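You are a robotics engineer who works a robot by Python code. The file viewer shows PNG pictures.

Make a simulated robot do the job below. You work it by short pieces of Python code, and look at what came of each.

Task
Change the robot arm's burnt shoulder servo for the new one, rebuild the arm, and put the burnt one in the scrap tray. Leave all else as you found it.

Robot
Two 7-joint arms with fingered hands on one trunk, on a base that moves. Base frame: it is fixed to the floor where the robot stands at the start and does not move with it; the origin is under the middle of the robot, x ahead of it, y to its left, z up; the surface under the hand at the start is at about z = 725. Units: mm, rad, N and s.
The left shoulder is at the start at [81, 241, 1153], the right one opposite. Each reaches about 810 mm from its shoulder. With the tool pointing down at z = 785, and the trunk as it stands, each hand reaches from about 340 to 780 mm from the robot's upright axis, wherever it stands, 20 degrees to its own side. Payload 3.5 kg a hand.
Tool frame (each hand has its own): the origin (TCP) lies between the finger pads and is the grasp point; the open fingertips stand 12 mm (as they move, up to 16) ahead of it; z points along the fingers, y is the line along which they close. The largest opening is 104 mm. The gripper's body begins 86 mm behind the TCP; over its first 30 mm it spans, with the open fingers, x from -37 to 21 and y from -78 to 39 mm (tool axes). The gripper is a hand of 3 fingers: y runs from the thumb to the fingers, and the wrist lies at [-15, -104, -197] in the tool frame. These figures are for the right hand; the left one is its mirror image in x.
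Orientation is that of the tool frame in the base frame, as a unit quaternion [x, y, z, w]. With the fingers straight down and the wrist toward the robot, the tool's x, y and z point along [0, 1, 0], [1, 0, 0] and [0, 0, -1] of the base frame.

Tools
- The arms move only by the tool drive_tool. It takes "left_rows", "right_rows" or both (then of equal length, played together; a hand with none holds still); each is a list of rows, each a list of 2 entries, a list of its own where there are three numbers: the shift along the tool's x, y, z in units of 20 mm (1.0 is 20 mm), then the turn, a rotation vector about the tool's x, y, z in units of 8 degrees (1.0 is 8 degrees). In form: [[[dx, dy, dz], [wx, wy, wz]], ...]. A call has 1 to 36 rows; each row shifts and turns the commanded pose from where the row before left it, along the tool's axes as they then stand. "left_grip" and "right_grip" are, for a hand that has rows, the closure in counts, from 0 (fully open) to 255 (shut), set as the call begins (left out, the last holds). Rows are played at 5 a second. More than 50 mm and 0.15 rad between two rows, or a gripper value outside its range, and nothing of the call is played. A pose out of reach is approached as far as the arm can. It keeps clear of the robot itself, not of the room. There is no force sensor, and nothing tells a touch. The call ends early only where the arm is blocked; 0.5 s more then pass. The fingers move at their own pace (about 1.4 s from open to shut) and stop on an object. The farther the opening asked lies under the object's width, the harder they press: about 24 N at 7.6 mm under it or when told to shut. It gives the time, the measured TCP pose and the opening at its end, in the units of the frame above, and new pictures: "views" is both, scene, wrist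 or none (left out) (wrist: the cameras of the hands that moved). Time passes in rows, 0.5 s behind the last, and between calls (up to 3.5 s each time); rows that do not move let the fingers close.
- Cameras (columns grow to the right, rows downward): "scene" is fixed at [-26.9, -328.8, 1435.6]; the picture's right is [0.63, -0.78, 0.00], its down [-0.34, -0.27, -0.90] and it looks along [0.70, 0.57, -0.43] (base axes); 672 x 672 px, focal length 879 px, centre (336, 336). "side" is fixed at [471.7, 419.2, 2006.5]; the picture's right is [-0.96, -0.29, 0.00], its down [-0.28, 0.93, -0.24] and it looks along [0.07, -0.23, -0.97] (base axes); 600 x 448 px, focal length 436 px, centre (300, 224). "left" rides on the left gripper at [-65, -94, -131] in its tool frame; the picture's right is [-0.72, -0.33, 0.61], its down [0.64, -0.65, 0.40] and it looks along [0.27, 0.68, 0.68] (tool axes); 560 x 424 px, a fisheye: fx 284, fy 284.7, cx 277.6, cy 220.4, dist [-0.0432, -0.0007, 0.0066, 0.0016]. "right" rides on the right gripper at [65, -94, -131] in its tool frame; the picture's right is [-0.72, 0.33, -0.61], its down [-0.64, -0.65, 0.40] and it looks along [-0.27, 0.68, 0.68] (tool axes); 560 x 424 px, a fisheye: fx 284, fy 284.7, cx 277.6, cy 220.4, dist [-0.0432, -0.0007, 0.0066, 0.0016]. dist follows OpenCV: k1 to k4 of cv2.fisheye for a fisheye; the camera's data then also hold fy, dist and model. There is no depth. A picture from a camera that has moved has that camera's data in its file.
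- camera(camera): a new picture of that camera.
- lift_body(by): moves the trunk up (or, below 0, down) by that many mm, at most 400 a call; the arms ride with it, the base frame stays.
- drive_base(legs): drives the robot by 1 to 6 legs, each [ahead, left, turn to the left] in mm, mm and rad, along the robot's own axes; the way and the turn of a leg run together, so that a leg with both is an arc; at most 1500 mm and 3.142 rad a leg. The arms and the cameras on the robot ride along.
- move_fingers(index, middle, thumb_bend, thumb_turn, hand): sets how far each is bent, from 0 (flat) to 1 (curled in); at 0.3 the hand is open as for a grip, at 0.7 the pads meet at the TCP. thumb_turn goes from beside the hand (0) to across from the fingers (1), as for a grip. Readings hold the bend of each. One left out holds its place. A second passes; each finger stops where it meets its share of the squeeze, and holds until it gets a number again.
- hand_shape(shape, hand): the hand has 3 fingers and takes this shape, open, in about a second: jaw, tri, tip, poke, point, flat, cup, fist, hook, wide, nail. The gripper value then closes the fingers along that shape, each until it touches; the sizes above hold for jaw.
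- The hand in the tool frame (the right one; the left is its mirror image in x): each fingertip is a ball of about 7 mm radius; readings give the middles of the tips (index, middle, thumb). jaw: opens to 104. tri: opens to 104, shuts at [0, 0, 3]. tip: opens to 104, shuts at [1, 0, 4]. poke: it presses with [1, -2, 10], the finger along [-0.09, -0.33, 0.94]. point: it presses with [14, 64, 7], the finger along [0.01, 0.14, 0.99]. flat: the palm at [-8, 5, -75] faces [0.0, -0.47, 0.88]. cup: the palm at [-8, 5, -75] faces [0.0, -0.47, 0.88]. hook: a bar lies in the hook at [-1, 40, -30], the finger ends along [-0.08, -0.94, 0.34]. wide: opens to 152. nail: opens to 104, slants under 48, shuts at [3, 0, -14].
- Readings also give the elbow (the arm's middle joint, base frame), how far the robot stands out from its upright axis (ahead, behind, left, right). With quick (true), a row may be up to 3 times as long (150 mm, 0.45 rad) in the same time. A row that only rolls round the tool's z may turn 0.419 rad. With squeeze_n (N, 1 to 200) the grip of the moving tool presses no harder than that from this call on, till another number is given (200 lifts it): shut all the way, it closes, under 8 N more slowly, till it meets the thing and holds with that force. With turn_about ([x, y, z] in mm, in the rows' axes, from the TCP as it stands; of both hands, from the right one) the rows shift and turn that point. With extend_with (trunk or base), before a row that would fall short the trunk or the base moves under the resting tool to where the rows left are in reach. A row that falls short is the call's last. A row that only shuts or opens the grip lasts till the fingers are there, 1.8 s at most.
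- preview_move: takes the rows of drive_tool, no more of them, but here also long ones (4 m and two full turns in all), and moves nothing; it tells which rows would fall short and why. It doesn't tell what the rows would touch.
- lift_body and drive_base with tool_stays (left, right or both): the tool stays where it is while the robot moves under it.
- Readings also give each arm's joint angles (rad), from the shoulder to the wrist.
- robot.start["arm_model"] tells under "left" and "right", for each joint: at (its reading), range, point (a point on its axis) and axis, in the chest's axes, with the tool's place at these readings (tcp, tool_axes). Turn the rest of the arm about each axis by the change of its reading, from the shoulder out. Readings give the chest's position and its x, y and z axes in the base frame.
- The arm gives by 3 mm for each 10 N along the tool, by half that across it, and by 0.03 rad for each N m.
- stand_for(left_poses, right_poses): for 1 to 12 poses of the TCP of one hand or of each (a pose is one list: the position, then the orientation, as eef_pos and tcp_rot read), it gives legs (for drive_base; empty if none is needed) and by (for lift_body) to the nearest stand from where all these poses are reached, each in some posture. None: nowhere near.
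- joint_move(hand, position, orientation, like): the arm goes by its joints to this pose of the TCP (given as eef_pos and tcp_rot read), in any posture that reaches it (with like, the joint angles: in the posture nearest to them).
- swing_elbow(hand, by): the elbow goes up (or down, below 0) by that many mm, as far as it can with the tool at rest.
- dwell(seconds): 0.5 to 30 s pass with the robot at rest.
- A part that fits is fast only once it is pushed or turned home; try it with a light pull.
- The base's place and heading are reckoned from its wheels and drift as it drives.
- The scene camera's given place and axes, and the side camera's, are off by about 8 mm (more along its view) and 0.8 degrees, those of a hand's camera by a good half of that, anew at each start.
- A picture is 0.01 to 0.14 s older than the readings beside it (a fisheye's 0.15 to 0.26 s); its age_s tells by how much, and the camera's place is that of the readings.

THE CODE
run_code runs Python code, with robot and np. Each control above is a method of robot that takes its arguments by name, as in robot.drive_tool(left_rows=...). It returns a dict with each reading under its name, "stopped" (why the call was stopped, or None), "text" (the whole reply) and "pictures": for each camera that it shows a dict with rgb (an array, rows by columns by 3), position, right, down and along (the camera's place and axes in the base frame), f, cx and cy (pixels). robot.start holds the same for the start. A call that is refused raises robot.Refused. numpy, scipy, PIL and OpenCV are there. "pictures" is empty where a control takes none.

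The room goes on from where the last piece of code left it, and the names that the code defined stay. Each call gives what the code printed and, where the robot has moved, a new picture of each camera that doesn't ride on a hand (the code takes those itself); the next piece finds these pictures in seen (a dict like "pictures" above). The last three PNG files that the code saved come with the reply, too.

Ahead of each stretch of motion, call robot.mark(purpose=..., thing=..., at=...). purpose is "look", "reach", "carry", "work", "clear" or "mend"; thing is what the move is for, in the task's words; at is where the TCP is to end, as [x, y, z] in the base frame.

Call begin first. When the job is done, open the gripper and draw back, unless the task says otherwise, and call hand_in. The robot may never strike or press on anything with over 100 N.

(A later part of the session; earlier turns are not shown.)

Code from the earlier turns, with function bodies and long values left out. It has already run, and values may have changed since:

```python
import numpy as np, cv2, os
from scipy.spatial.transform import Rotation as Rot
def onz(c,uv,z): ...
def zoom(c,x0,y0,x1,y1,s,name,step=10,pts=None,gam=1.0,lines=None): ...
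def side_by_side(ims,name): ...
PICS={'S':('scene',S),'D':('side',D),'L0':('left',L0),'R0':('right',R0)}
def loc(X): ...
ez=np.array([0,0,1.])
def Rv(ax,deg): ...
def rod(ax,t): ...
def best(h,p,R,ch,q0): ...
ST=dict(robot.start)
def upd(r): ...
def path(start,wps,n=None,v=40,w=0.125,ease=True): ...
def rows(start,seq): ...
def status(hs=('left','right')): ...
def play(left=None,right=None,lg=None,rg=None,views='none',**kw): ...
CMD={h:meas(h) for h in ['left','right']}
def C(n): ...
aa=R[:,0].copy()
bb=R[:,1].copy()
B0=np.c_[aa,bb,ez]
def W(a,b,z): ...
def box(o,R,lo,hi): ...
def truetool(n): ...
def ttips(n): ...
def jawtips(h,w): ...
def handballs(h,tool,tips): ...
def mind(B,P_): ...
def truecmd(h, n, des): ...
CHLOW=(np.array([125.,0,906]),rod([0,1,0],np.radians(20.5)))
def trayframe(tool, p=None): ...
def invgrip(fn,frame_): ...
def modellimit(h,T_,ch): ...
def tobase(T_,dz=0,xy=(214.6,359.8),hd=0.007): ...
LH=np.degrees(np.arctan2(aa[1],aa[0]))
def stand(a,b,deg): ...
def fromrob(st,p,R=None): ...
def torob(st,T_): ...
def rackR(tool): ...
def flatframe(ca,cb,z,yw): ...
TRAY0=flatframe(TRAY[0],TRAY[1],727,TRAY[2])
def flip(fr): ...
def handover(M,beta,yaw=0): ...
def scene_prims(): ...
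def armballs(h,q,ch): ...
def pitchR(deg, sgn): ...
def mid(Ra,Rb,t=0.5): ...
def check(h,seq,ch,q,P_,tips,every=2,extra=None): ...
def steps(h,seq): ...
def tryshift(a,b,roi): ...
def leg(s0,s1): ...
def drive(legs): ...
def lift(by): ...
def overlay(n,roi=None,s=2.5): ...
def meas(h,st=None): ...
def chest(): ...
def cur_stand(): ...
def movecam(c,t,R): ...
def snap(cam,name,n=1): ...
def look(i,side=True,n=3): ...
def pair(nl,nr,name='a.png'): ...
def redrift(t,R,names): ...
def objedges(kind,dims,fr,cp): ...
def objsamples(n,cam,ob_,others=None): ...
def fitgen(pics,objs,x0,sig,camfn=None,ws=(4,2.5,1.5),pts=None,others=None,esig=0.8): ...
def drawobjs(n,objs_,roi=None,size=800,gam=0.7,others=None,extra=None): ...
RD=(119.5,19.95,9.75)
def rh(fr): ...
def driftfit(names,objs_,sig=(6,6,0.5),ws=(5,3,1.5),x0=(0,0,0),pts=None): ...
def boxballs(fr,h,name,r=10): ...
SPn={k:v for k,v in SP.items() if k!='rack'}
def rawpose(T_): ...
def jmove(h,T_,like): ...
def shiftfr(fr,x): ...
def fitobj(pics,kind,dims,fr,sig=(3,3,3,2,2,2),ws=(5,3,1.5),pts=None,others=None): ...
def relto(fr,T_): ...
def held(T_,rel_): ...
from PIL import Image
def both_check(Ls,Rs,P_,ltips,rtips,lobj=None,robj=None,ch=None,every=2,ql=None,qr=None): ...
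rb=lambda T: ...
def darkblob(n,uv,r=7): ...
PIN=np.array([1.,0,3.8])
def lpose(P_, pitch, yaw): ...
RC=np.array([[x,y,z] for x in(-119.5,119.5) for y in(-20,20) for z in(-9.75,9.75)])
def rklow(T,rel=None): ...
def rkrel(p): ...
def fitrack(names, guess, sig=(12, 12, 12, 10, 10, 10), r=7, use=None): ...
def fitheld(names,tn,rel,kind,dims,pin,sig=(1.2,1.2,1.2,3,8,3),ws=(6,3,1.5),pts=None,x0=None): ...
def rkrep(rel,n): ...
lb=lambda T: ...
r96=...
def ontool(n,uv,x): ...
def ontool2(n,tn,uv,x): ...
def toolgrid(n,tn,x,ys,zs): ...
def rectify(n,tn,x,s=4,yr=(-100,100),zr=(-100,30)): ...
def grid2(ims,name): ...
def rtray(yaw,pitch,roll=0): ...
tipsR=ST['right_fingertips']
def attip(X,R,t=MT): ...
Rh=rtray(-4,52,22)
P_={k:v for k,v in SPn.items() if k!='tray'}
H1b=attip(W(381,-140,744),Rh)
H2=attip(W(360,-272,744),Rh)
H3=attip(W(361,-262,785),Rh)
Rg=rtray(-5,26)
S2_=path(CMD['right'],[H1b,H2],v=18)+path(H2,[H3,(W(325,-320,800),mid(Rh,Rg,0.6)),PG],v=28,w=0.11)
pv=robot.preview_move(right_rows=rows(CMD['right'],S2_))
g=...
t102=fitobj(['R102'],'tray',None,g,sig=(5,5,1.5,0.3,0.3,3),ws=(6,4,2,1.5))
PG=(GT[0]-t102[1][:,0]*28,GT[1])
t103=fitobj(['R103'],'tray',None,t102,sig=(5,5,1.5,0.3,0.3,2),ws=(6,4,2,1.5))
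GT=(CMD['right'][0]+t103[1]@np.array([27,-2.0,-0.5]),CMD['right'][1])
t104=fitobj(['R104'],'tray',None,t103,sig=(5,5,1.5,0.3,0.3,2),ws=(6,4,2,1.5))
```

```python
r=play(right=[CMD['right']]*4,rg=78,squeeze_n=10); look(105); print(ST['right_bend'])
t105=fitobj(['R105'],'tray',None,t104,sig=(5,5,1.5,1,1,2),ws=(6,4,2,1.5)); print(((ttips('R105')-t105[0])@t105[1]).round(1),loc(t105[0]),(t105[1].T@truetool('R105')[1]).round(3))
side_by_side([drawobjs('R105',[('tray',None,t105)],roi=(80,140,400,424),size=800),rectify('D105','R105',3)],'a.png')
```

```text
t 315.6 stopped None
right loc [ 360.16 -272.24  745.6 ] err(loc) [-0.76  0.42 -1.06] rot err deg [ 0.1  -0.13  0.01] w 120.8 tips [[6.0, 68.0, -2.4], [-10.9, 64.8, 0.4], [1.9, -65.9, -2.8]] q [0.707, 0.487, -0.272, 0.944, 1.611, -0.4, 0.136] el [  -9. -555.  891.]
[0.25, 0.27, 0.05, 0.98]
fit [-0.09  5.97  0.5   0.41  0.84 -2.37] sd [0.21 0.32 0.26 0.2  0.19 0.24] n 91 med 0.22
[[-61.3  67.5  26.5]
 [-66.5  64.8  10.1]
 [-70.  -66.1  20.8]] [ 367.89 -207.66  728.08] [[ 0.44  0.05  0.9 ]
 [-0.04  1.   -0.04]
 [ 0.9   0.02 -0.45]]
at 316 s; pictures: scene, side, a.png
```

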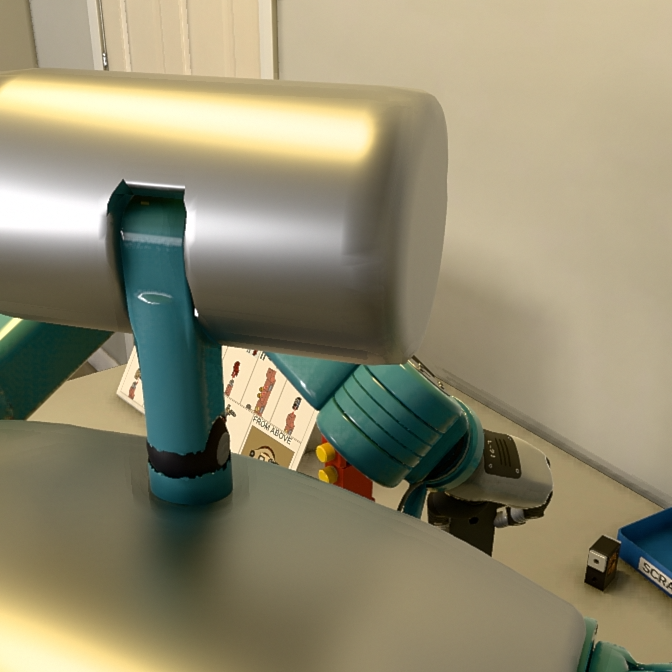

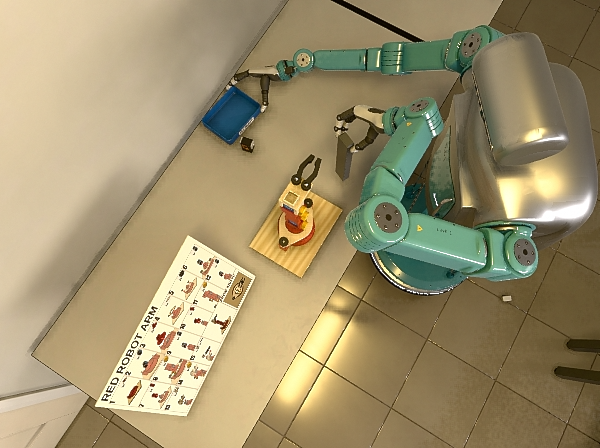

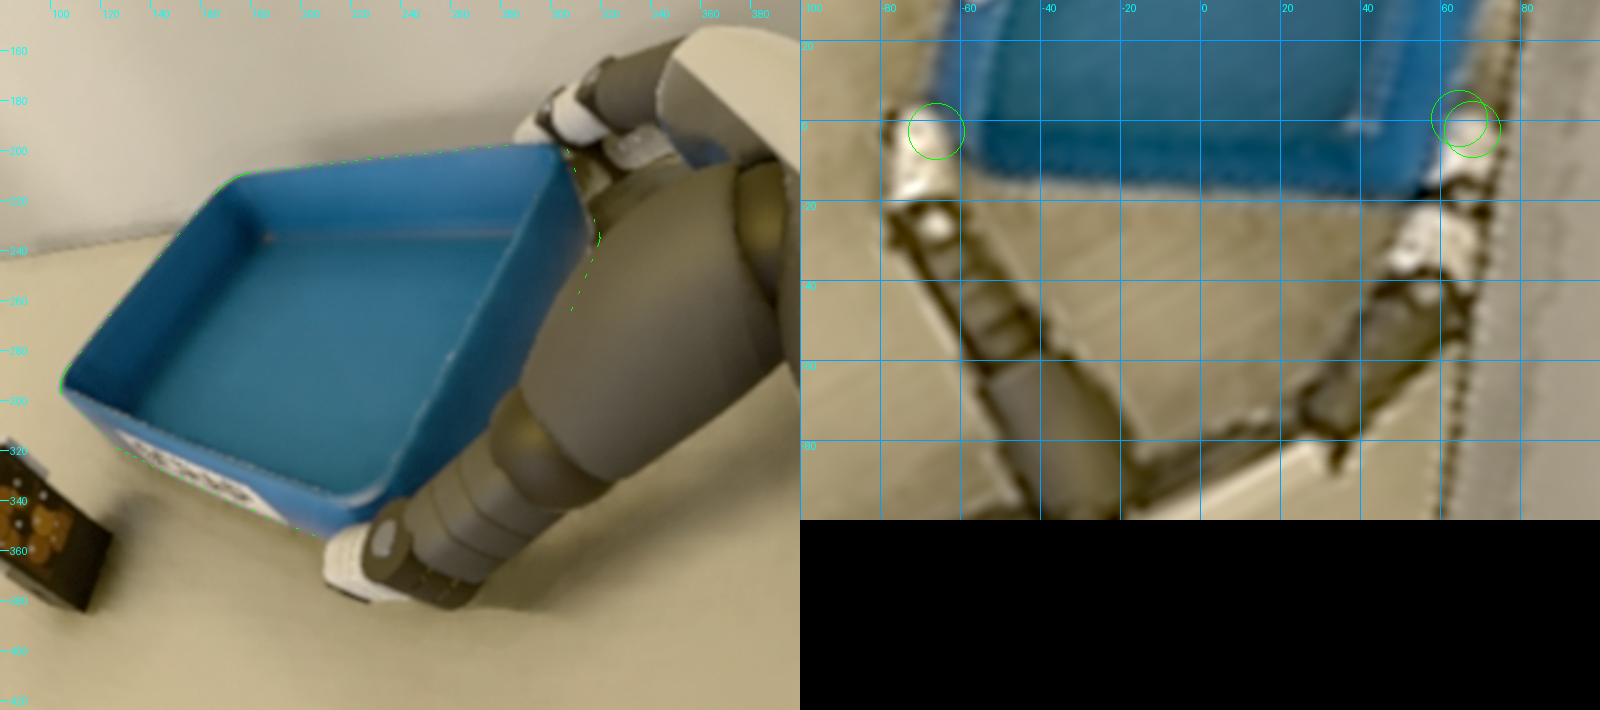

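```python
t105=fitobj(['R105'],'tray',None,(t105[0]+t105[1][:,0]*2,t105[1]),sig=(5,5,1.5,1,1,2),ws=(5,3,2,1.5)); print(((ttips('R105')-t105[0])@t105[1]).round(1))
TRINR=relto(t105,truetool('R105')); GTRAY_CMD=CMD['right']; TRAY_AT=t105
TPIN=np.array([0,0,-2.])
def trrep(rel,n):
    t=np.array(PICS[n][1]['tips']); print('p %.1f'%np.degrees(np.arctan2(rel[1][0,0],rel[1][2,0])),'yaw %.1f'%np.degrees(np.arcsin(rel[1][1,0])),'twist %.1f'%np.degrees(np.arcsin(rel[1][1,2])),'tips',((t-rel[0])@rel[1]).round(1).tolist(),'o',rel[0].round(1))
trrep(TRINR,'R105')
c0=CMD['right']
r=play(right=[c0,c0]+path(c0,[(c0[0]+ez*22-aa*4,c0[1])],n=4),rg=78,squeeze_n=16); look(106)
q106=fitheld(['R106'],'R106',TRINR,'tray',None,TPIN,sig=(3,3,3,3,8,3),ws=(9,6,3,1.5)); trrep(q106,'R106')
side_by_side([drawobjs('R106',[('tray',None,held(truetool('R106'),q106))],roi=(80,140,400,424),size=800),rectify('D106','R106',3)],'a.png')
```

```text
fit [ 0.18  0.11 -0.29 -0.48 -0.17 -0.26] sd [0.21 0.28 0.25 0.19 0.19 0.23] n 94 med 0.15
[[-63.4  67.7  26.1]
 [-68.4  65.    9.6]
 [-72.6 -65.8  20.8]]
p 25.9 yaw 3.1 twist 0.8 tips [[-63.4, 67.7, 26.1], [-68.4, 65.0, 9.6], [-72.6, -65.8, 20.8]] o [12.6  3.4 68.8]
t 317.3 stopped None
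right loc [ 356.52 -272.18  768.4 ] err(loc) [-0.4   0.48 -0.26] rot err deg [0.07 0.08 0.13] w 118.8 tips [[5.9, 66.3, -1.6], [-11.2, 64.0, 0.5], [0.1, -66.9, -2.9]] q [0.696, 0.578, -0.384, 1.072, 1.504, -0.349, 0.393] el [  -8. -575.  898.]
fit [-0.57 -0.42  1.91 -0.21 -2.37  0.31] sd [0.41 0.38 0.37 0.21 0.19 0.2 ] n 95 med 0.13
p 23.5 yaw 3.4 twist 1.0 tips [[-64.1, 66.4, 27.2], [-69.1, 64.7, 10.7], [-75.5, -66.3, 20.2]] o [ 9.1  3.3 71.1]
at 317 s; pictures: scene, side, a.png
```

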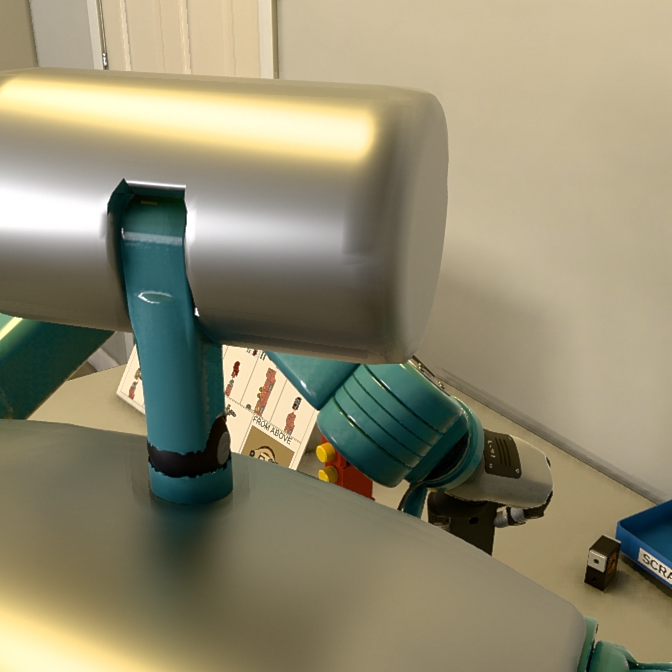

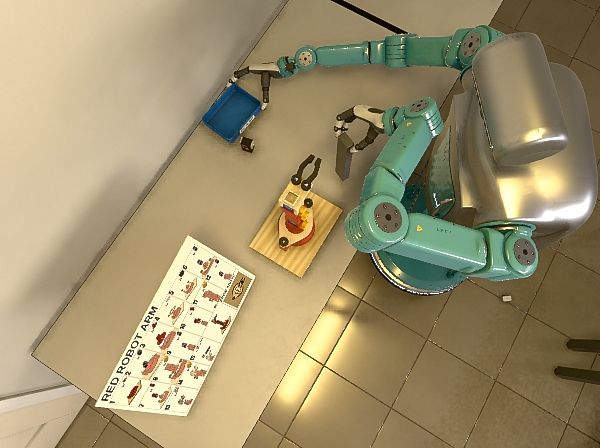

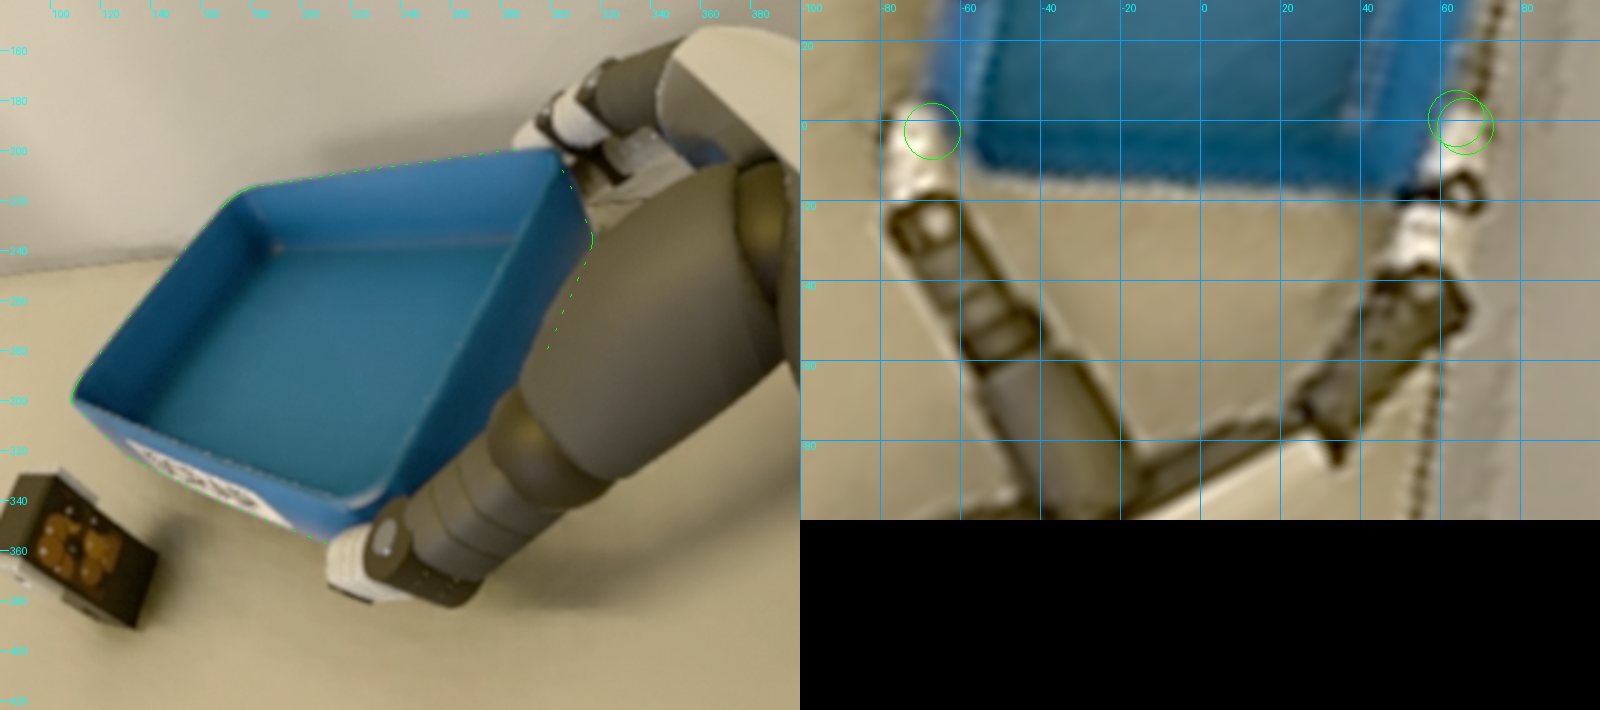

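```python
TRINR=q106
def trayballs(fr): return boxballs((fr[0]+fr[1][:,2]*15.5,fr[1]),(80,60,15.5),'tray',r=8)
tb=lambda T:trayballs(held(T,TRINR))
def hangR(st_,P_,yaw,lean=0,tau=0): # tray hanging; yaw 0: open side to the robot
    Rz=rod([0,0,1],st_[1])@Rv(ez,yaw)@Rv([1,0,0],-tau)@Rv([0,1,0],lean); Rf=Rz@np.c_[[0,0,-1.],[0,1.,0],[-1.,0,0]]
    return fromrob(st_,P_),Rf@np.linalg.inv(TRINR[1])
st=cur_stand(); c0=CMD['right']
for P_r,yaw in(((430,-270,940),-20),((430,-270,940),-45),((470,-290,940),-45),((470,-290,940),0)):
    PK=hangR(st,P_r,yaw,lean=0); q,mg,el=best('right',*PK,chest(),[0.8,0.6,-0.8,1.8,0.5,-0.8,-0.3]); print(P_r,yaw,loc(PK[0]).round(),q.round(2),round(mg,2),el.round(),np.degrees(Rot.from_matrix(c0[1].T@PK[1]).magnitude()).round())
PK=hangR(st,(460,-280,940),-25)
Rs=path(c0,[(c0[0]+ez*75-aa*25-bb*10,mid(c0[1],PK[1],0.1)),(W(230,-340,935),mid(c0[1],PK[1],0.55)),PK],v=30,w=0.12); print(len(Rs),steps('right',Rs))
P2={k:v for k,v in SPn.items() if k!='tray'}
tipsR=ST['right_fingertips']
both_check([CMD['left']],Rs,P2,jawtips('left',34),tipsR,lobj=lb,robj=tb,every=2)
pv=robot.preview_move(right_rows=rows(CMD['right'],Rs)); print(pv['text'][:200])
```

```text
(430, -270, 940) -20 [  97. -371.  940.] [ 0.89  1.46 -0.57  2.41  1.46 -1.03 -0.45] 0.1 [ -15. -744. 1093.] 130.0
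(430, -270, 940) -45 [  97. -371.  940.] [ 1.13  1.35 -0.79  2.51  1.08 -1.3   0.21] -1 [   9. -720. 1079.] 114.0
(470, -290, 940) -45 [ 142. -368.  940.] [ 1.15  1.31 -0.81  2.37  1.11 -1.25  0.07] 0.14 [  14. -713. 1074.] 114.0
(470, -290, 940) 0 [ 142. -368.  940.] [ 1.01  1.34 -0.64  2.08  1.79 -1.16 -1.11] 0.43 [   5. -722. 1072.] 143.0
22 (np.float64(29.6), np.float64(0.115))
1 L [ -24. -206.  992.] [ 2.1 -0.  -1.6  2.1  1.  -1.6  1. ] e0 (45, 'table', 'rack') | R [ 348. -276.  800.] [ 0.7  0.7 -0.4  1.2  1.4 -0.4  0.6] e0 (11, 'burnt', 'tray') | pair (157, 'cam', 'upper')
3 L [ -24. -206.  992.] [ 2.1 -0.  -1.6  2.1  1.  -1.6  1. ] e0 (45, 'table', 'rack') | R [ 330. -284.  847.] [ 0.7  0.8 -0.4  1.4  1.3 -0.5  0.6] e0 (19, 'burnt', 'tray') | pair (157, 'cam', 'upper')
5 L [ -24. -206.  992.] [ 2.1 -0.  -1.6  2.1  1.  -1.6  1. ] e0 (45, 'table', 'rack') | R [ 308. -296.  879.] [ 0.7  0.9 -0.4  1.5  1.3 -0.6  0.5] e0 (29, 'burnt', 'tray') | pair (157, 'cam', 'upper')
7 L [ -24. -206.  992.] [ 2.1 -0.  -1.6  2.1  1.  -1.6  1. ] e0 (45, 'table', 'rack') | R [ 284. -312.  905.] [ 0.7  1.  -0.4  1.7  1.4 -0.7  0.3] e0 (53, 'burnt', 'tray') | pair (157, 'cam', 'upper')
9 L [ -24. -206.  992.] [ 2.1 -0.  -1.6  2.1  1.  -1.6  1. ] e0 (45, 'table', 'rack') | R [ 260. -327.  924.] [ 0.7  1.1 -0.4  1.8  1.5 -0.8  0.2] e0 (71, 'burnt', 'tray') | pair (157, 'cam', 'upper')
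11 L [ -24. -206.  992.] [ 2.1 -0.  -1.6  2.1  1.  -1.6  1. ] e0 (45, 'table', 'rack') | R [ 235. -339.  934.] [ 0.7  1.2 -0.3  1.9  1.5 -0.8  0. ] e0 (74, 'table', 'tray') | pair (157, 'cam', 'upper')
13 L [ -24. -206.  992.] [ 2.1 -0.  -1.6  2.1  1.  -1.6  1. ] e0 (45, 'table', 'rack') | R [ 210. -345.  937.] [ 0.7  1.2 -0.3  1.9  1.5 -0.9 -0.1] e0 (63, 'table', 'tray') | pair (157, 'cam', 'upper')
15 L [ -24. -206.  992.] [ 2.1 -0.  -1.6  2.1  1.  -1.6  1. ] e0 (45, 'table', 'rack') | R [ 186. -351.  938.] [ 0.7  1.3 -0.4  2.   1.5 -1.  -0.2] e0 (58, 'table', 'tray') | pair (157, 'cam', 'upper')
17 L [ -24. -206.  992.] [ 2.1 -0.  -1.6  2.1  1.  -1.6  1. ] e0 (45, 'table', 'rack') | R [ 163. -357.  939.] [ 0.8  1.3 -0.4  2.2  1.5 -1.  -0.3] e0 (57, 'table', 'tray') | pair (143, 'index', 'index')
19 L [ -24. -206.  992.] [ 2.1 -0.  -1.6  2.1  1.  -1.6  1. ] e0 (45, 'table', 'rack') | R [ 140. -362.  940.] [ 0.8  1.3 -0.4  2.3  1.4 -1.1 -0.4] e0 (60, 'table', 'tray') | pair (114, 'index', 'index')
21 L [ -24. -206.  992.] [ 2.1 -0.  -1.6  2.1  1.  -1.6  1. ] e0 (45, 'table', 'rack') | R [ 128. -364.  940.] [ 0.9  1.3 -0.5  2.3  1.4 -1.2 -0.4] e0 (64, 'table', 'tray') | pair (102, 'index', 'index')
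every row is in reach
right fingertips at the last pose, as now bent (base frame): [[606.0, -193.0, 935.0], [622.0, -197.0, 940.0], [591.0, -325.0, 946.0]]
at 317 s; pictures: scene, side
```

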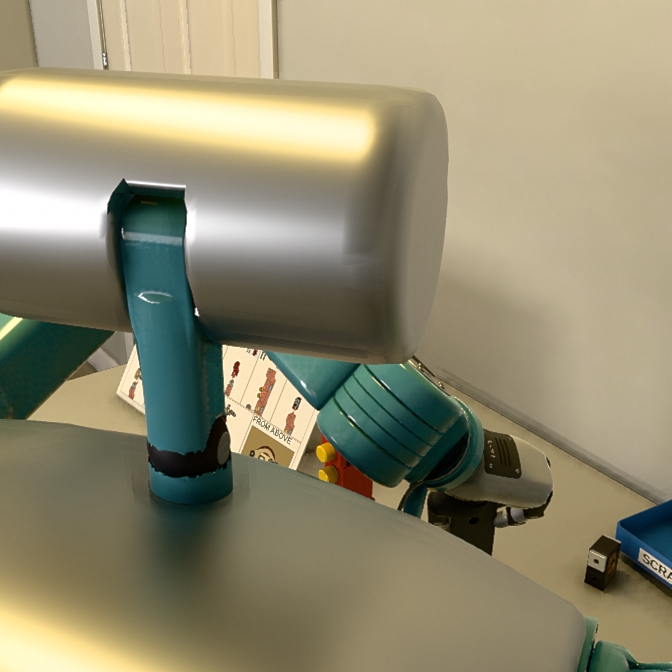

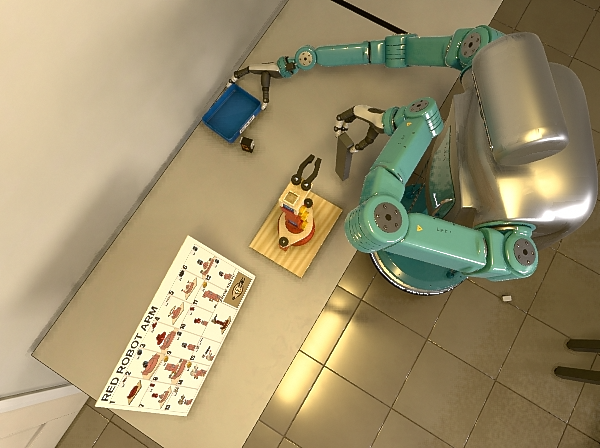

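```python
PK=hangR(st,(460,-280,920),-20)
Rs=path(c0,[(c0[0]+ez*70-aa*8-bb*40,mid(c0[1],PK[1],0.08)),(W(240,-355,915),mid(c0[1],PK[1],0.55)),PK],v=30,w=0.12); print(len(Rs),steps('right',Rs),[mind(tb(T),P2)[0] for T in Rs])
pv=robot.preview_move(right_rows=rows(CMD['right'],Rs)); print(pv['text'][:100])
if pv['text'].startswith('every row'):
    robot.mark(purpose='mend',thing='scrap tray (tong for the fallen camera cube): hang it beside the rack',at=list(map(float,PK[0])))
    r=play(right=Rs); look(107)
    q107=fitheld(['R107'],'R107',TRINR,'tray',None,TPIN,sig=(3,3,3,3,8,3),ws=(9,6,3,1.5)); trrep(q107,'R107')
    r107=fitheld(['L107'],'L107',r96,'box',RD,PIN); rkrep(r107,'L107')
    side_by_side([drawobjs('R107',[('tray',None,held(truetool('R107'),q107))],roi=(80,140,400,424),size=800),Image.fromarray(C('L107')['rgb'])],'a.png')
```

```text
23 (np.float64(30.2), np.float64(0.115)) [21, 21, 19, 23, 28, 38, 48, 55, 62, 65, 61, 57, 52, 47, 42, 39, 37, 36, 36, 38, 40, 43, 44]
every row is in reach
right fingertips at the last pose, as now bent (base frame): [[601.0, -193.0, 
t 322.3 stopped None
right loc [ 126.22 -363.53  921.6 ] err(loc) [-2.    0.77  1.6 ] rot err deg [0.1  0.09 0.05] w 117.7 tips [[5.5, 63.3, -1.0], [-11.7, 65.4, 1.0], [0.4, -65.8, -2.1]] q [0.707, 1.3, -0.391, 2.297, 1.395, -1.122, -0.548] el [ -14. -733. 1048.]
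fit [ 2.13  7.    3.35  2.72 -0.23  5.44] sd [0.43 0.56 0.47 0.3  0.2  0.22] n 92 med 0.36
p 23.0 yaw 3.0 twist 7.0 tips [[-68.6, 55.8, 31.8], [-73.4, 60.2, 15.6], [-78.4, -71.4, 11.7]] o [10.7  7.7 74.6]
fit [-0.3   0.1  -0.11  0.51  2.14  0.05] sd [0.41 0.46 0.59 0.24 0.18 0.35] n 99 med 0.13
p 37.5 yaw -1.1 twist 2.6 tips [[-96.7, 25.3, 7.7], [-106.8, 26.7, -5.6], [-99.8, -23.1, 1.5]] low 769.5
at 322 s; pictures: scene, side, a.png
```

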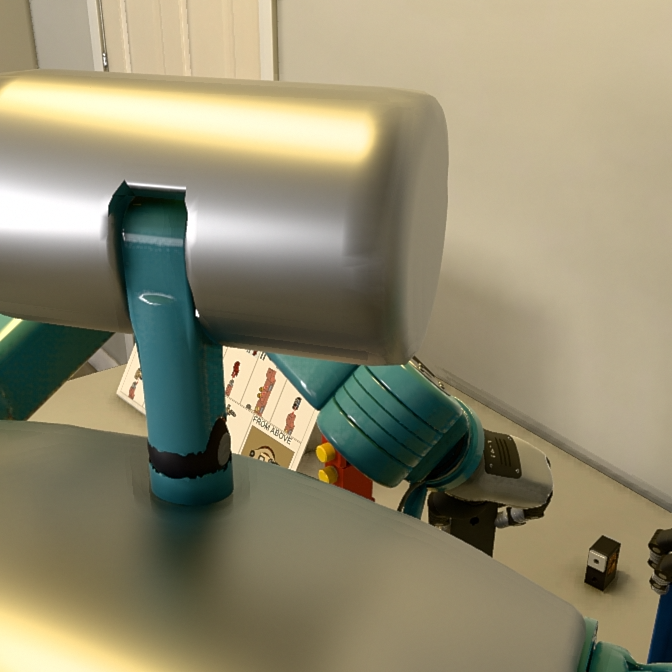

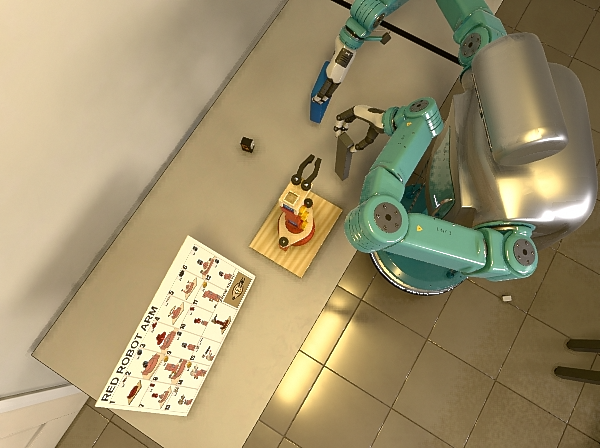

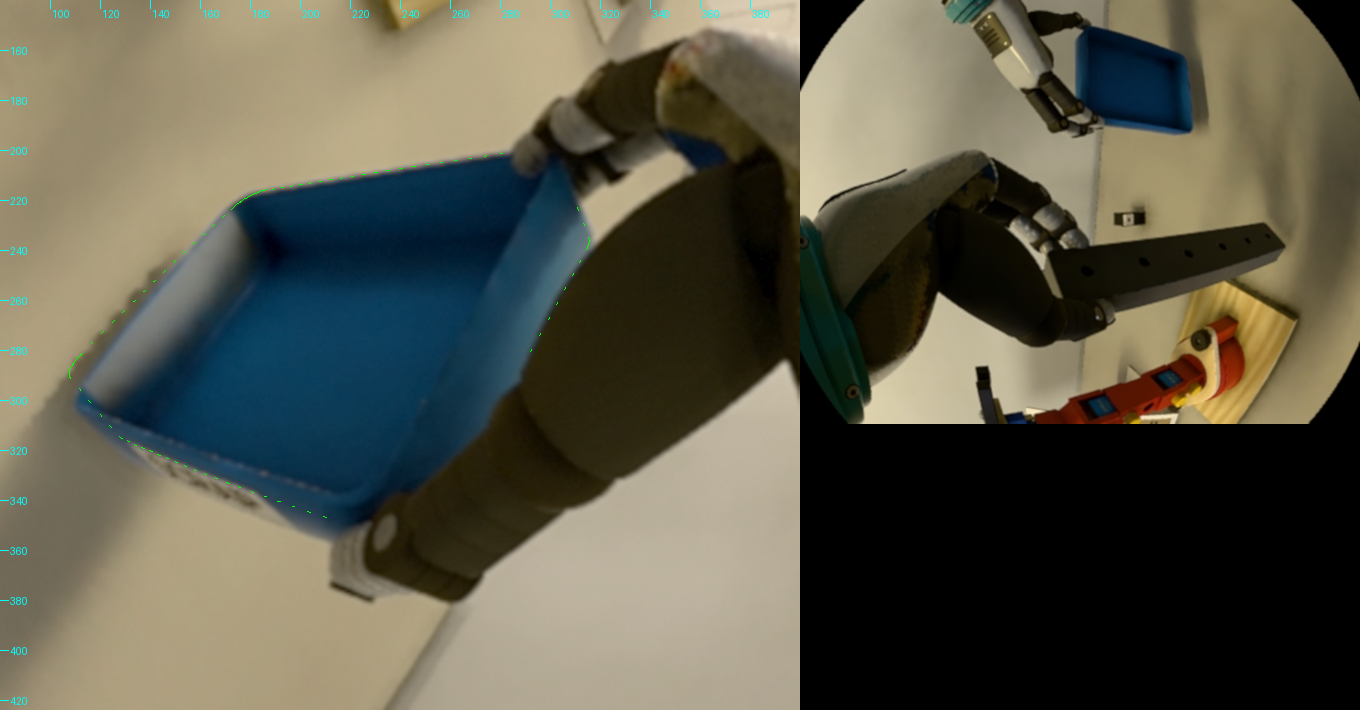

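```python
q107=fitheld(['R107'],'R107',TRINR,'tray',None,TPIN,sig=(2,2,2,2,3,2),ws=(3,2,1.5)); trrep(q107,'R107')
f=held(truetool('R107'),q107)
side_by_side([drawobjs('R107',[('tray',None,f)],roi=(90,150,360,400),size=800),drawobjs('L107',[('tray',None,f)],roi=(240,0,410,150),size=900,gam=0.6)],'a.png')
side_by_side([zoom(C('R106'),260,160,350,240,8,None,gam=0.6),zoom(C('R107'),260,160,350,240,8,None,gam=0.5)],'b.png')
```

```text
fit [-1.49  2.57  1.33  1.11 -0.25  0.26] sd [0.48 0.55 0.39 0.29 0.22 0.22] n 90 med 0.27
p 23.3 yaw 2.5 twist 1.6 tips [[-65.7, 60.8, 29.2], [-70.5, 63.6, 12.7], [-74.2, -67.8, 21.2]] o [ 7.3  4.5 72.5]
at 322 s; pictures: a.png, b.png
```

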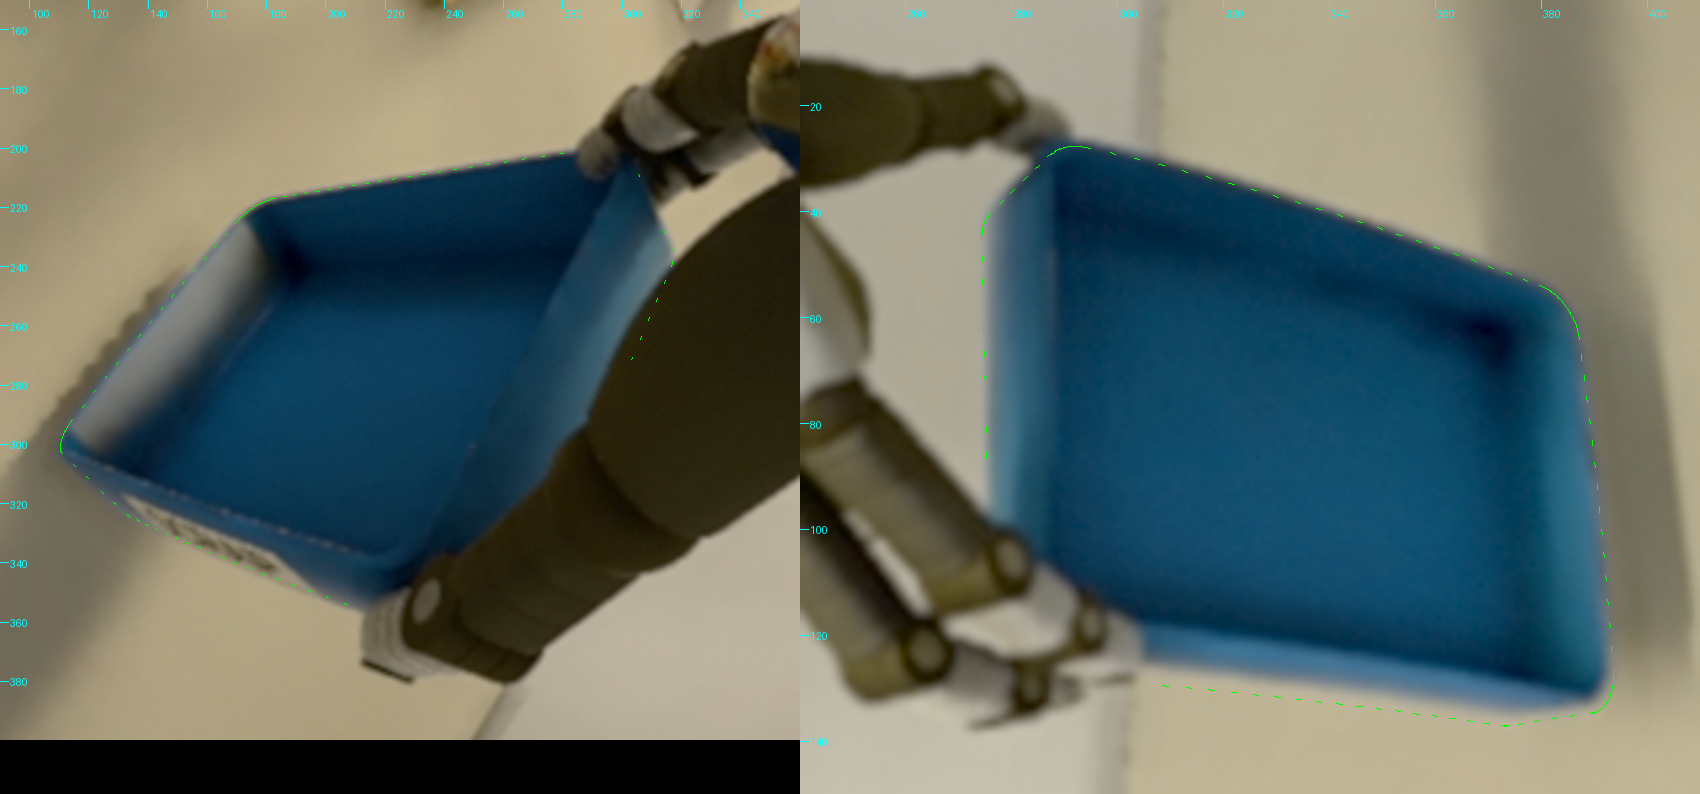

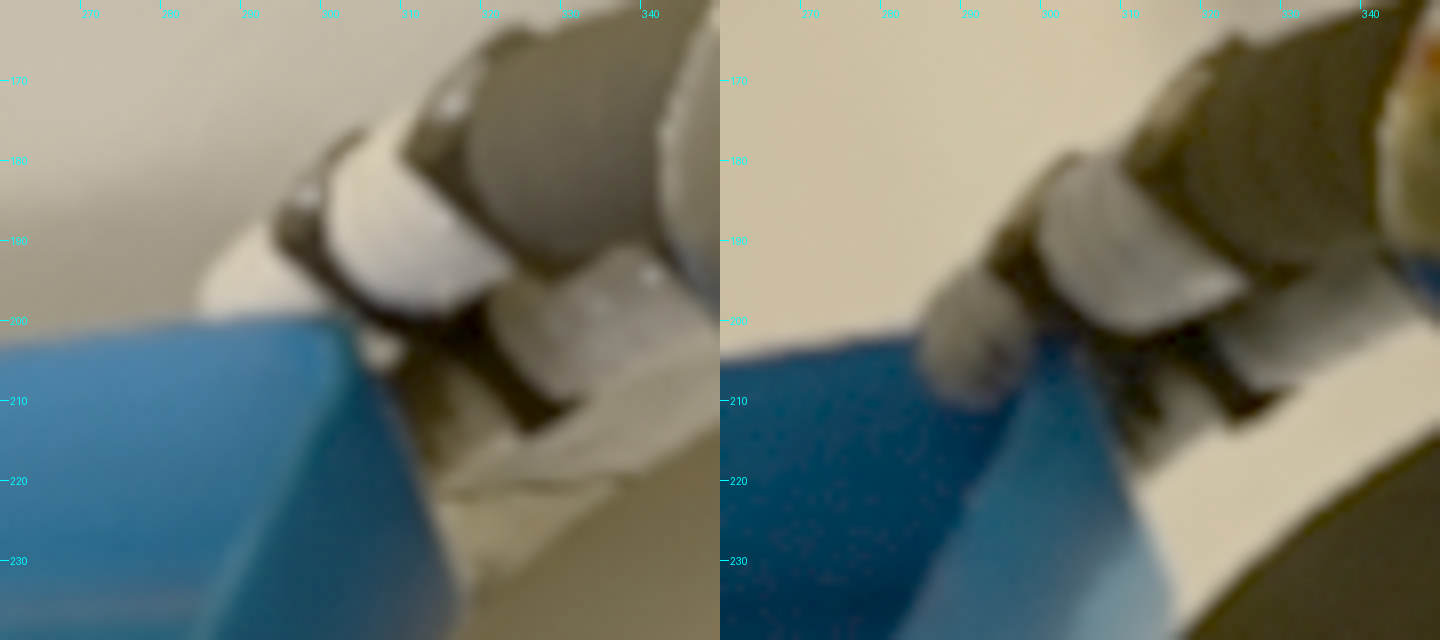

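```python
r=upd(robot.dwell(seconds=5)); print(r['t']); status(); look(108)
q108=fitheld(['R108'],'R108',q107,'tray',None,TPIN,sig=(2,2,2,2,3,2),ws=(2.5,1.5)); trrep(q108,'R108')
q107b=fitheld(['R107'],'R107',q107,'tray',None,TPIN,sig=(2,2,2,2,3,2),ws=(2.5,1.5)); trrep(q107b,'R107')
def diffimg(a,b,roi,s):
    A=C(a)['rgb'].astype(float); B=C(b)['rgb'].astype(float); d=np.clip(128+3*(B-A),0,255).astype(np.uint8); return zoom(d,*roi,s,None,step=20)
side_by_side([diffimg('R107','R108',(90,150,360,400),3.2),diffimg('L107','L108',(240,0,500,330),2.4)],'a.png')
side_by_side([zoom(C('R107'),260,160,350,240,8,None,gam=0.5),zoom(C('R108'),260,160,350,240,8,None,gam=0.5)],'b.png')
```

```text
327.3
left loc [ -24.87 -206.6   993.1 ] err(loc) [-0.96 -0.64  0.61] rot err deg [ 0.07  0.04 -0.09] w 33.1 tips [[-5.6, 23.2, 4.1], [11.1, 24.2, 4.2], [0.0, -25.4, 3.4]] q [2.143, -0.019, -1.627, 2.138, 1.019, -1.595, 1.031] el [-185.   12. 1220.]
right loc [ 126.29 -363.41  921.2 ] err(loc) [-1.93  0.89  1.2 ] rot err deg [ 0.38  0.21 -0.13] w 118.1 tips [[5.6, 63.7, -0.4], [-11.7, 65.4, 1.0], [-0.6, -65.0, -1.9]] q [0.707, 1.3, -0.391, 2.297, 1.395, -1.121, -0.548] el [ -14. -733. 1048.]
fit [-0.69  1.72  0.32  0.69  0.13 -0.69] sd [0.49 0.58 0.41 0.3  0.22 0.21] n 90 med 0.21
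p 23.4 yaw 1.6 twist 1.3 tips [[-66.1, 59.6, 29.4], [-71.7, 61.8, 13.0], [-73.5, -68.8, 21.4]] o [ 6.8  5.3 72.9]
fit [-0.91  1.65  0.26  0.78  0.42 -0.28] sd [0.51 0.62 0.41 0.32 0.23 0.21] n 87 med 0.18
p 23.7 yaw 1.6 twist 1.7 tips [[-66.5, 59.2, 30.1], [-71.5, 62.0, 13.6], [-73.2, -69.5, 22.0]] o [ 6.9  5.1 72.8]
at 327 s; pictures: scene, side, a.png, b.png
```

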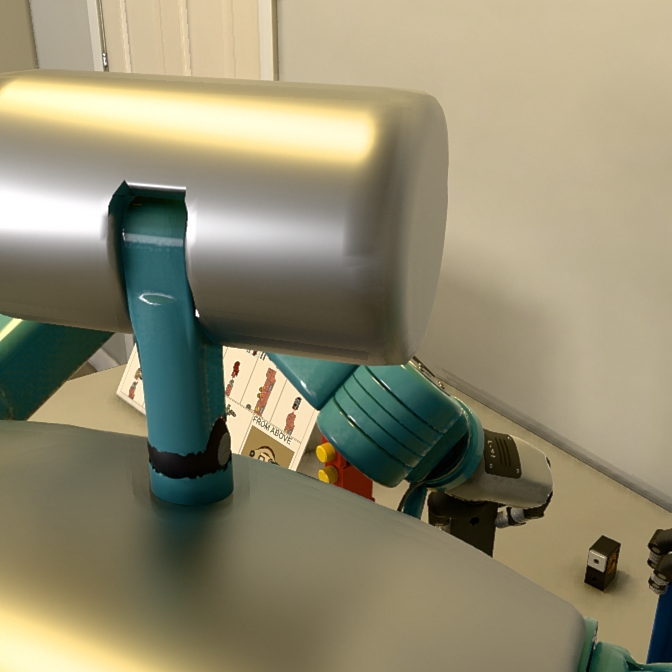

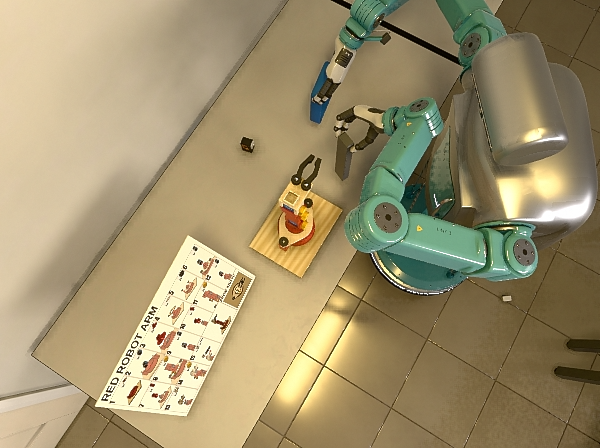

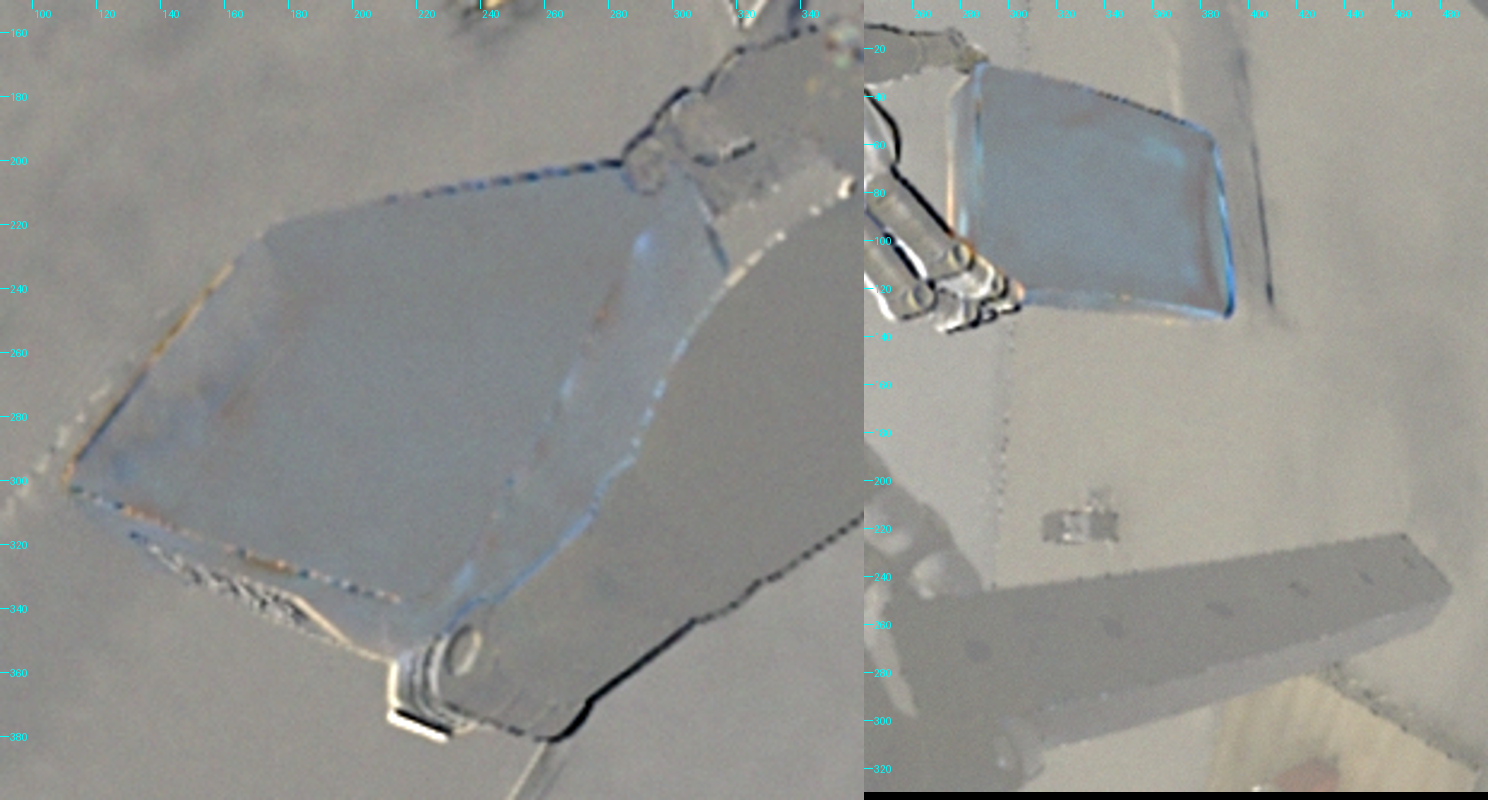

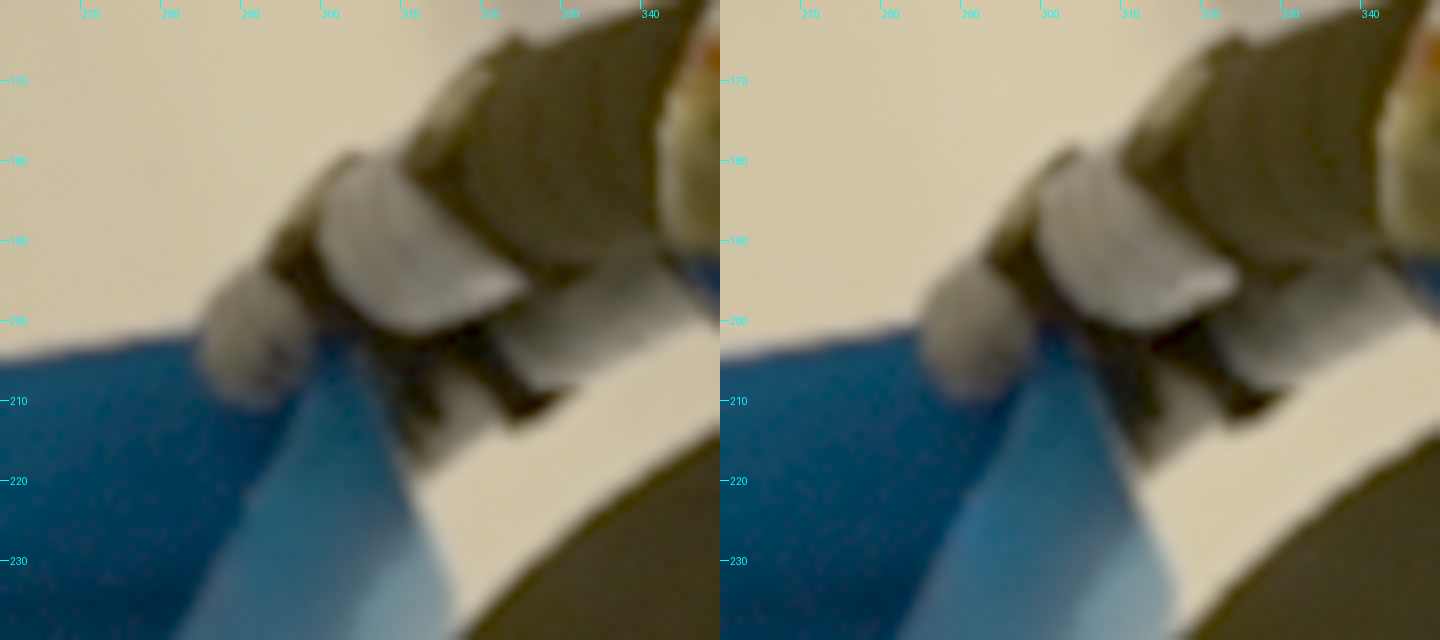

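```python
TRINR=(q107[0]*0.5+q106[0]*0.5,q107[1]); RKINL=r107
D=C('D89'); cs=np.array([onz(D,uv,20) for uv in((503,296.3),(511,295.8),(511.2,300.8),(503.2,301.3))]); print(cs.round(1),[loc(x).round(1) for x in cs])
CUBE=cs.mean(0); CUBE[2]=10; ax=(cs[0]+cs[3]-cs[1]-cs[2])/2; print('cube',loc(CUBE),np.linalg.norm(ax),np.degrees(np.arctan2(ax@bb,ax@aa)),np.linalg.norm(cs[0]-cs[3]))
TC=np.array([[x,y,z] for x in(-80,80) for y in(-60,60) for z in(0,31.)])
def jaws(c,az,tt,tr,lt,lr,gt,gr,ht=1.5,hr=1.5,xt=0,xr=0):
    # robot frame; c: cube centre (z ignored); gt, gr: distance of each jaw face from c at 10 mm height; xt, xr: shift ahead
    out=[]
    for which,tau,lean,g,h,dx in(('tray',tt,lt,gt,ht,xt),('rack',tr,lr,gr,hr,xr)):
        Rz=Rv(ez,az); R0=Rz@Rv([1,0,0],-tau)@Rv([0,1,0],lean); e1=R0@[0,0,-1.]; s=R0@[0,1.,0]; n=R0@[-1.,0,0]; c1=np.array([c[0],c[1],10.])+Rz@[dx,0,0]
        if which=='tray': Rf=np.c_[e1,s,n]; o=c1-s*(g+60)-e1*72-n*15.5; pts=TC
        else: Rf=np.c_[e1,-s,n]; o=c1+s*(g+20)-e1*111; pts=RC
        low=(o+pts@Rf.T)[:,2].min(); o=o+e1*(low-h)/(-e1[2]); out.append((o,Rf))
    return out
def tools(fr): return invgrip(lambda T:held(T,TRINR),fr[0]),invgrip(lambda T:held(T,RKINL),fr[1])
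print(CHLOW)
for cx in(300,330,360):
  for cy in(-60,-90):
    for tt,lt in((3,0),(6,0),(6,8),(10,0)):
        fr=jaws((cx,cy),0,tt,3,lt,8,12,14); TR_,TL_=tools(fr)
        print((cx,cy,tt,lt),TR_[0].round(),modellimit('right',TR_,CHLOW),TL_[0].round(),modellimit('left',TL_,CHLOW),[modellimit('left',tools(jaws((cx,cy),0,tt,3,lt,l,12,14))[1],CHLOW) for l in(0,18)] if tt==3 else '')
```

```text
[[-349.2    4.3   20. ]
 [-383.2   -8.1   20. ]
 [-387.9   13.6   20. ]
 [-354.    26.1   20. ]] [array([-861.8, -351. ,   20. ]), array([-891.7, -371.6,   20. ]), array([-901.6, -351.7,   20. ]), array([-871.9, -331.2,   20. ])]
cube [-881.75 -351.39   10.  ] 36.16953514760477 34.55991486690569 22.243993705526535
(array([125.,   0., 906.]), array([[ 0.94,  0.  ,  0.35],
       [ 0.  ,  1.  ,  0.  ],
       [-0.35,  0.  ,  0.94]]))
(300, -60, 3, 0) [ 295. -126.  154.] -27 [326. -17. 225.] -54 [-48, -41]
(300, -60, 6, 0) [ 295. -119.  156.] -33 [326. -17. 225.] -54 
(300, -60, 6, 8) [ 314. -118.  158.] -31 [326. -17. 225.] -54 
(300, -60, 10, 0) [ 295. -108.  159.] -38 [326. -17. 225.] -54 
(300, -90, 3, 0) [ 295. -156.  154.] -28 [326. -47. 225.] -46 [-40, -33]
(300, -90, 6, 0) [ 295. -149.  156.] -34 [326. -47. 225.] -46 
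(300, -90, 6, 8) [ 314. -148.  158.] -33 [326. -47. 225.] -46 
(300, -90, 10, 0) [ 295. -138.  159.] -41 [326. -47. 225.] -46 
(330, -60, 3, 0) [ 325. -126.  154.] -21 [356. -17. 225.] -47 [-45, -31]
(330, -60, 6, 0) [ 325. -119.  156.] -27 [356. -17. 225.] -47 
(330, -60, 6, 8) [ 344. -118.  158.] -23 [356. -17. 225.] -47 
(330, -60, 10, 0) [ 325. -108.  159.] -32 [356. -17. 225.] -47 
(330, -90, 3, 0) [ 325. -156.  154.] -22 [356. -47. 225.] -39 [-37, -22]
(330, -90, 6, 0) [ 325. -149.  156.] -29 [356. -47. 225.] -39 
(330, -90, 6, 8) [ 344. -148.  158.] -25 [356. -47. 225.] -39 
(330, -90, 10, 0) [ 325. -138.  159.] -35 [356. -47. 225.] -39 
(360, -60, 3, 0) [ 355. -126.  154.] -14 [386. -17. 225.] -39 [-40, -18]
(360, -60, 6, 0) [ 355. -119.  156.] -20 [386. -17. 225.] -39 
(360, -60, 6, 8) [ 374. -118.  158.] -13 [386. -17. 225.] -39 
(360, -60, 10, 0) [ 355. -108.  159.] -25 [386. -17. 225.] -39 
(360, -90, 3, 0) [ 355. -156.  154.] -15 [386. -47. 225.] -31 [-32, -9]
(360, -90, 6, 0) [ 355. -149.  156.] -22 [386. -47. 225.] -31 
(360, -90, 6, 8) [ 374. -148.  158.] -15 [386. -47. 225.] -31 
(360, -90, 10, 0) [ 355. -138.  159.] -28 [386. -47. 225.] -31
at 327 s; pictures: none, as the robot has not moved
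```

```python
def robballs():
    ch=chest(); out=[]
    for h,ob in(('left',lb),('right',tb)):
        T=meas(h); out+=[handballs(h,T,ST[h+'_fingertips']),armballs(h,np.array(ST[h+'_joint angles']),ch),ob(T)]
    return np.vstack([b[0] for b in out]),np.concatenate([b[1] for b in out]),sum([list(b[2]) for b in out],[])
def sweep(legs,P_,B=None,n=8):
    s=cur_stand(); B=B or robballs(); X0=(B[0]-np.r_[s[0],0])@rod([0,0,1],s[1]); xy,hd=np.array(s[0]),s[1]
    for a_,l_,th in legs:
        for k in range(n*5):
            xy=xy+(rod([0,0,1],hd+th/(n*10))@[a_,l_,0])[:2]/(n*5); hd+=th/(n*5)
            if k%5==4:
                X=np.r_[xy,0]+X0@rod([0,0,1],hd).T
                print(loc(np.r_[xy,0])[:2].round(),round(np.degrees(hd)-LH),mind((X,B[1],B[2]),{k:v for k,v in P_.items() if k not in('table','back')}),mind((X,B[1],B[2]),{'table':P_['table']}),mind((X,B[1],B[2]),{'back':P_['back']}),'cube',round(np.linalg.norm(xy-CUBE[:2])-240))
P3={k:v for k,v in SPn.items() if k!='tray'}; P3['back']=box(W(0,0,0),B0,(-2000,-2000,0),(-1170,2000,1000))
hdC=-145.4; sC=(CUBE[:2]-(rod([0,0,1],np.radians(hdC+LH))@[325,-85,0])[:2],np.radians(hdC+LH)); print(loc(np.r_[sC[0],0]))
s1=(W(-560,-245,0)[:2],np.radians(-110+LH)); L1=[leg(cur_stand(),s1)]; print(L1)
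sweep(L1,P3,n=10); print(ST['stands out'])
```

```text
[-565.97 -236.8     0.  ]
[[-238.7003024751988, -18.60520781135609, -2.443762643946387]]
[-431. -363.] 16 (118, 'jaws', 'upper') (43, 'table', 'rack') (720, 'back', 'upper') cube 211
[-455. -369.] 2 (105, 'jaws', 'upper') (43, 'table', 'rack') (758, 'back', 'upper') cube 188
[-478. -368.] -12 (141, 'jaws', 'upper') (43, 'table', 'rack') (690, 'back', 'upper') cube 164
[-502. -362.] -26 (190, 'jaws', 'upper') (43, 'table', 'rack') (533, 'back', 'upper') cube 140
[-523. -351.] -40 (232, 'jaws', 'upper') (75, 'table', 'rack') (383, 'back', 'upper') cube 119
[-540. -335.] -54 (256, 'jaws', 'upper') (162, 'table', 'rack') (249, 'back', 'upper') cube 102
[-553. -315.] -68 (286, 'jaws', 'upper') (263, 'table', 'rack') (141, 'back', 'upper') cube 90
[-561. -292.] -82 (324, 'jaws', 'upper') (350, 'table', 'upper') (64, 'back', 'upper') cube 86
[-564. -269.] -96 (366, 'jaws', 'upper') (358, 'table', 'upper') (25, 'back', 'upper') cube 89
[-560. -245.] -110 (410, 'jaws', 'upper') (371, 'table', 'upper') (19, 'back', 'upper') cube 99
[498.0, 240.0, 294.0, 602.0]
at 327 s; pictures: none, as the robot has not moved
```

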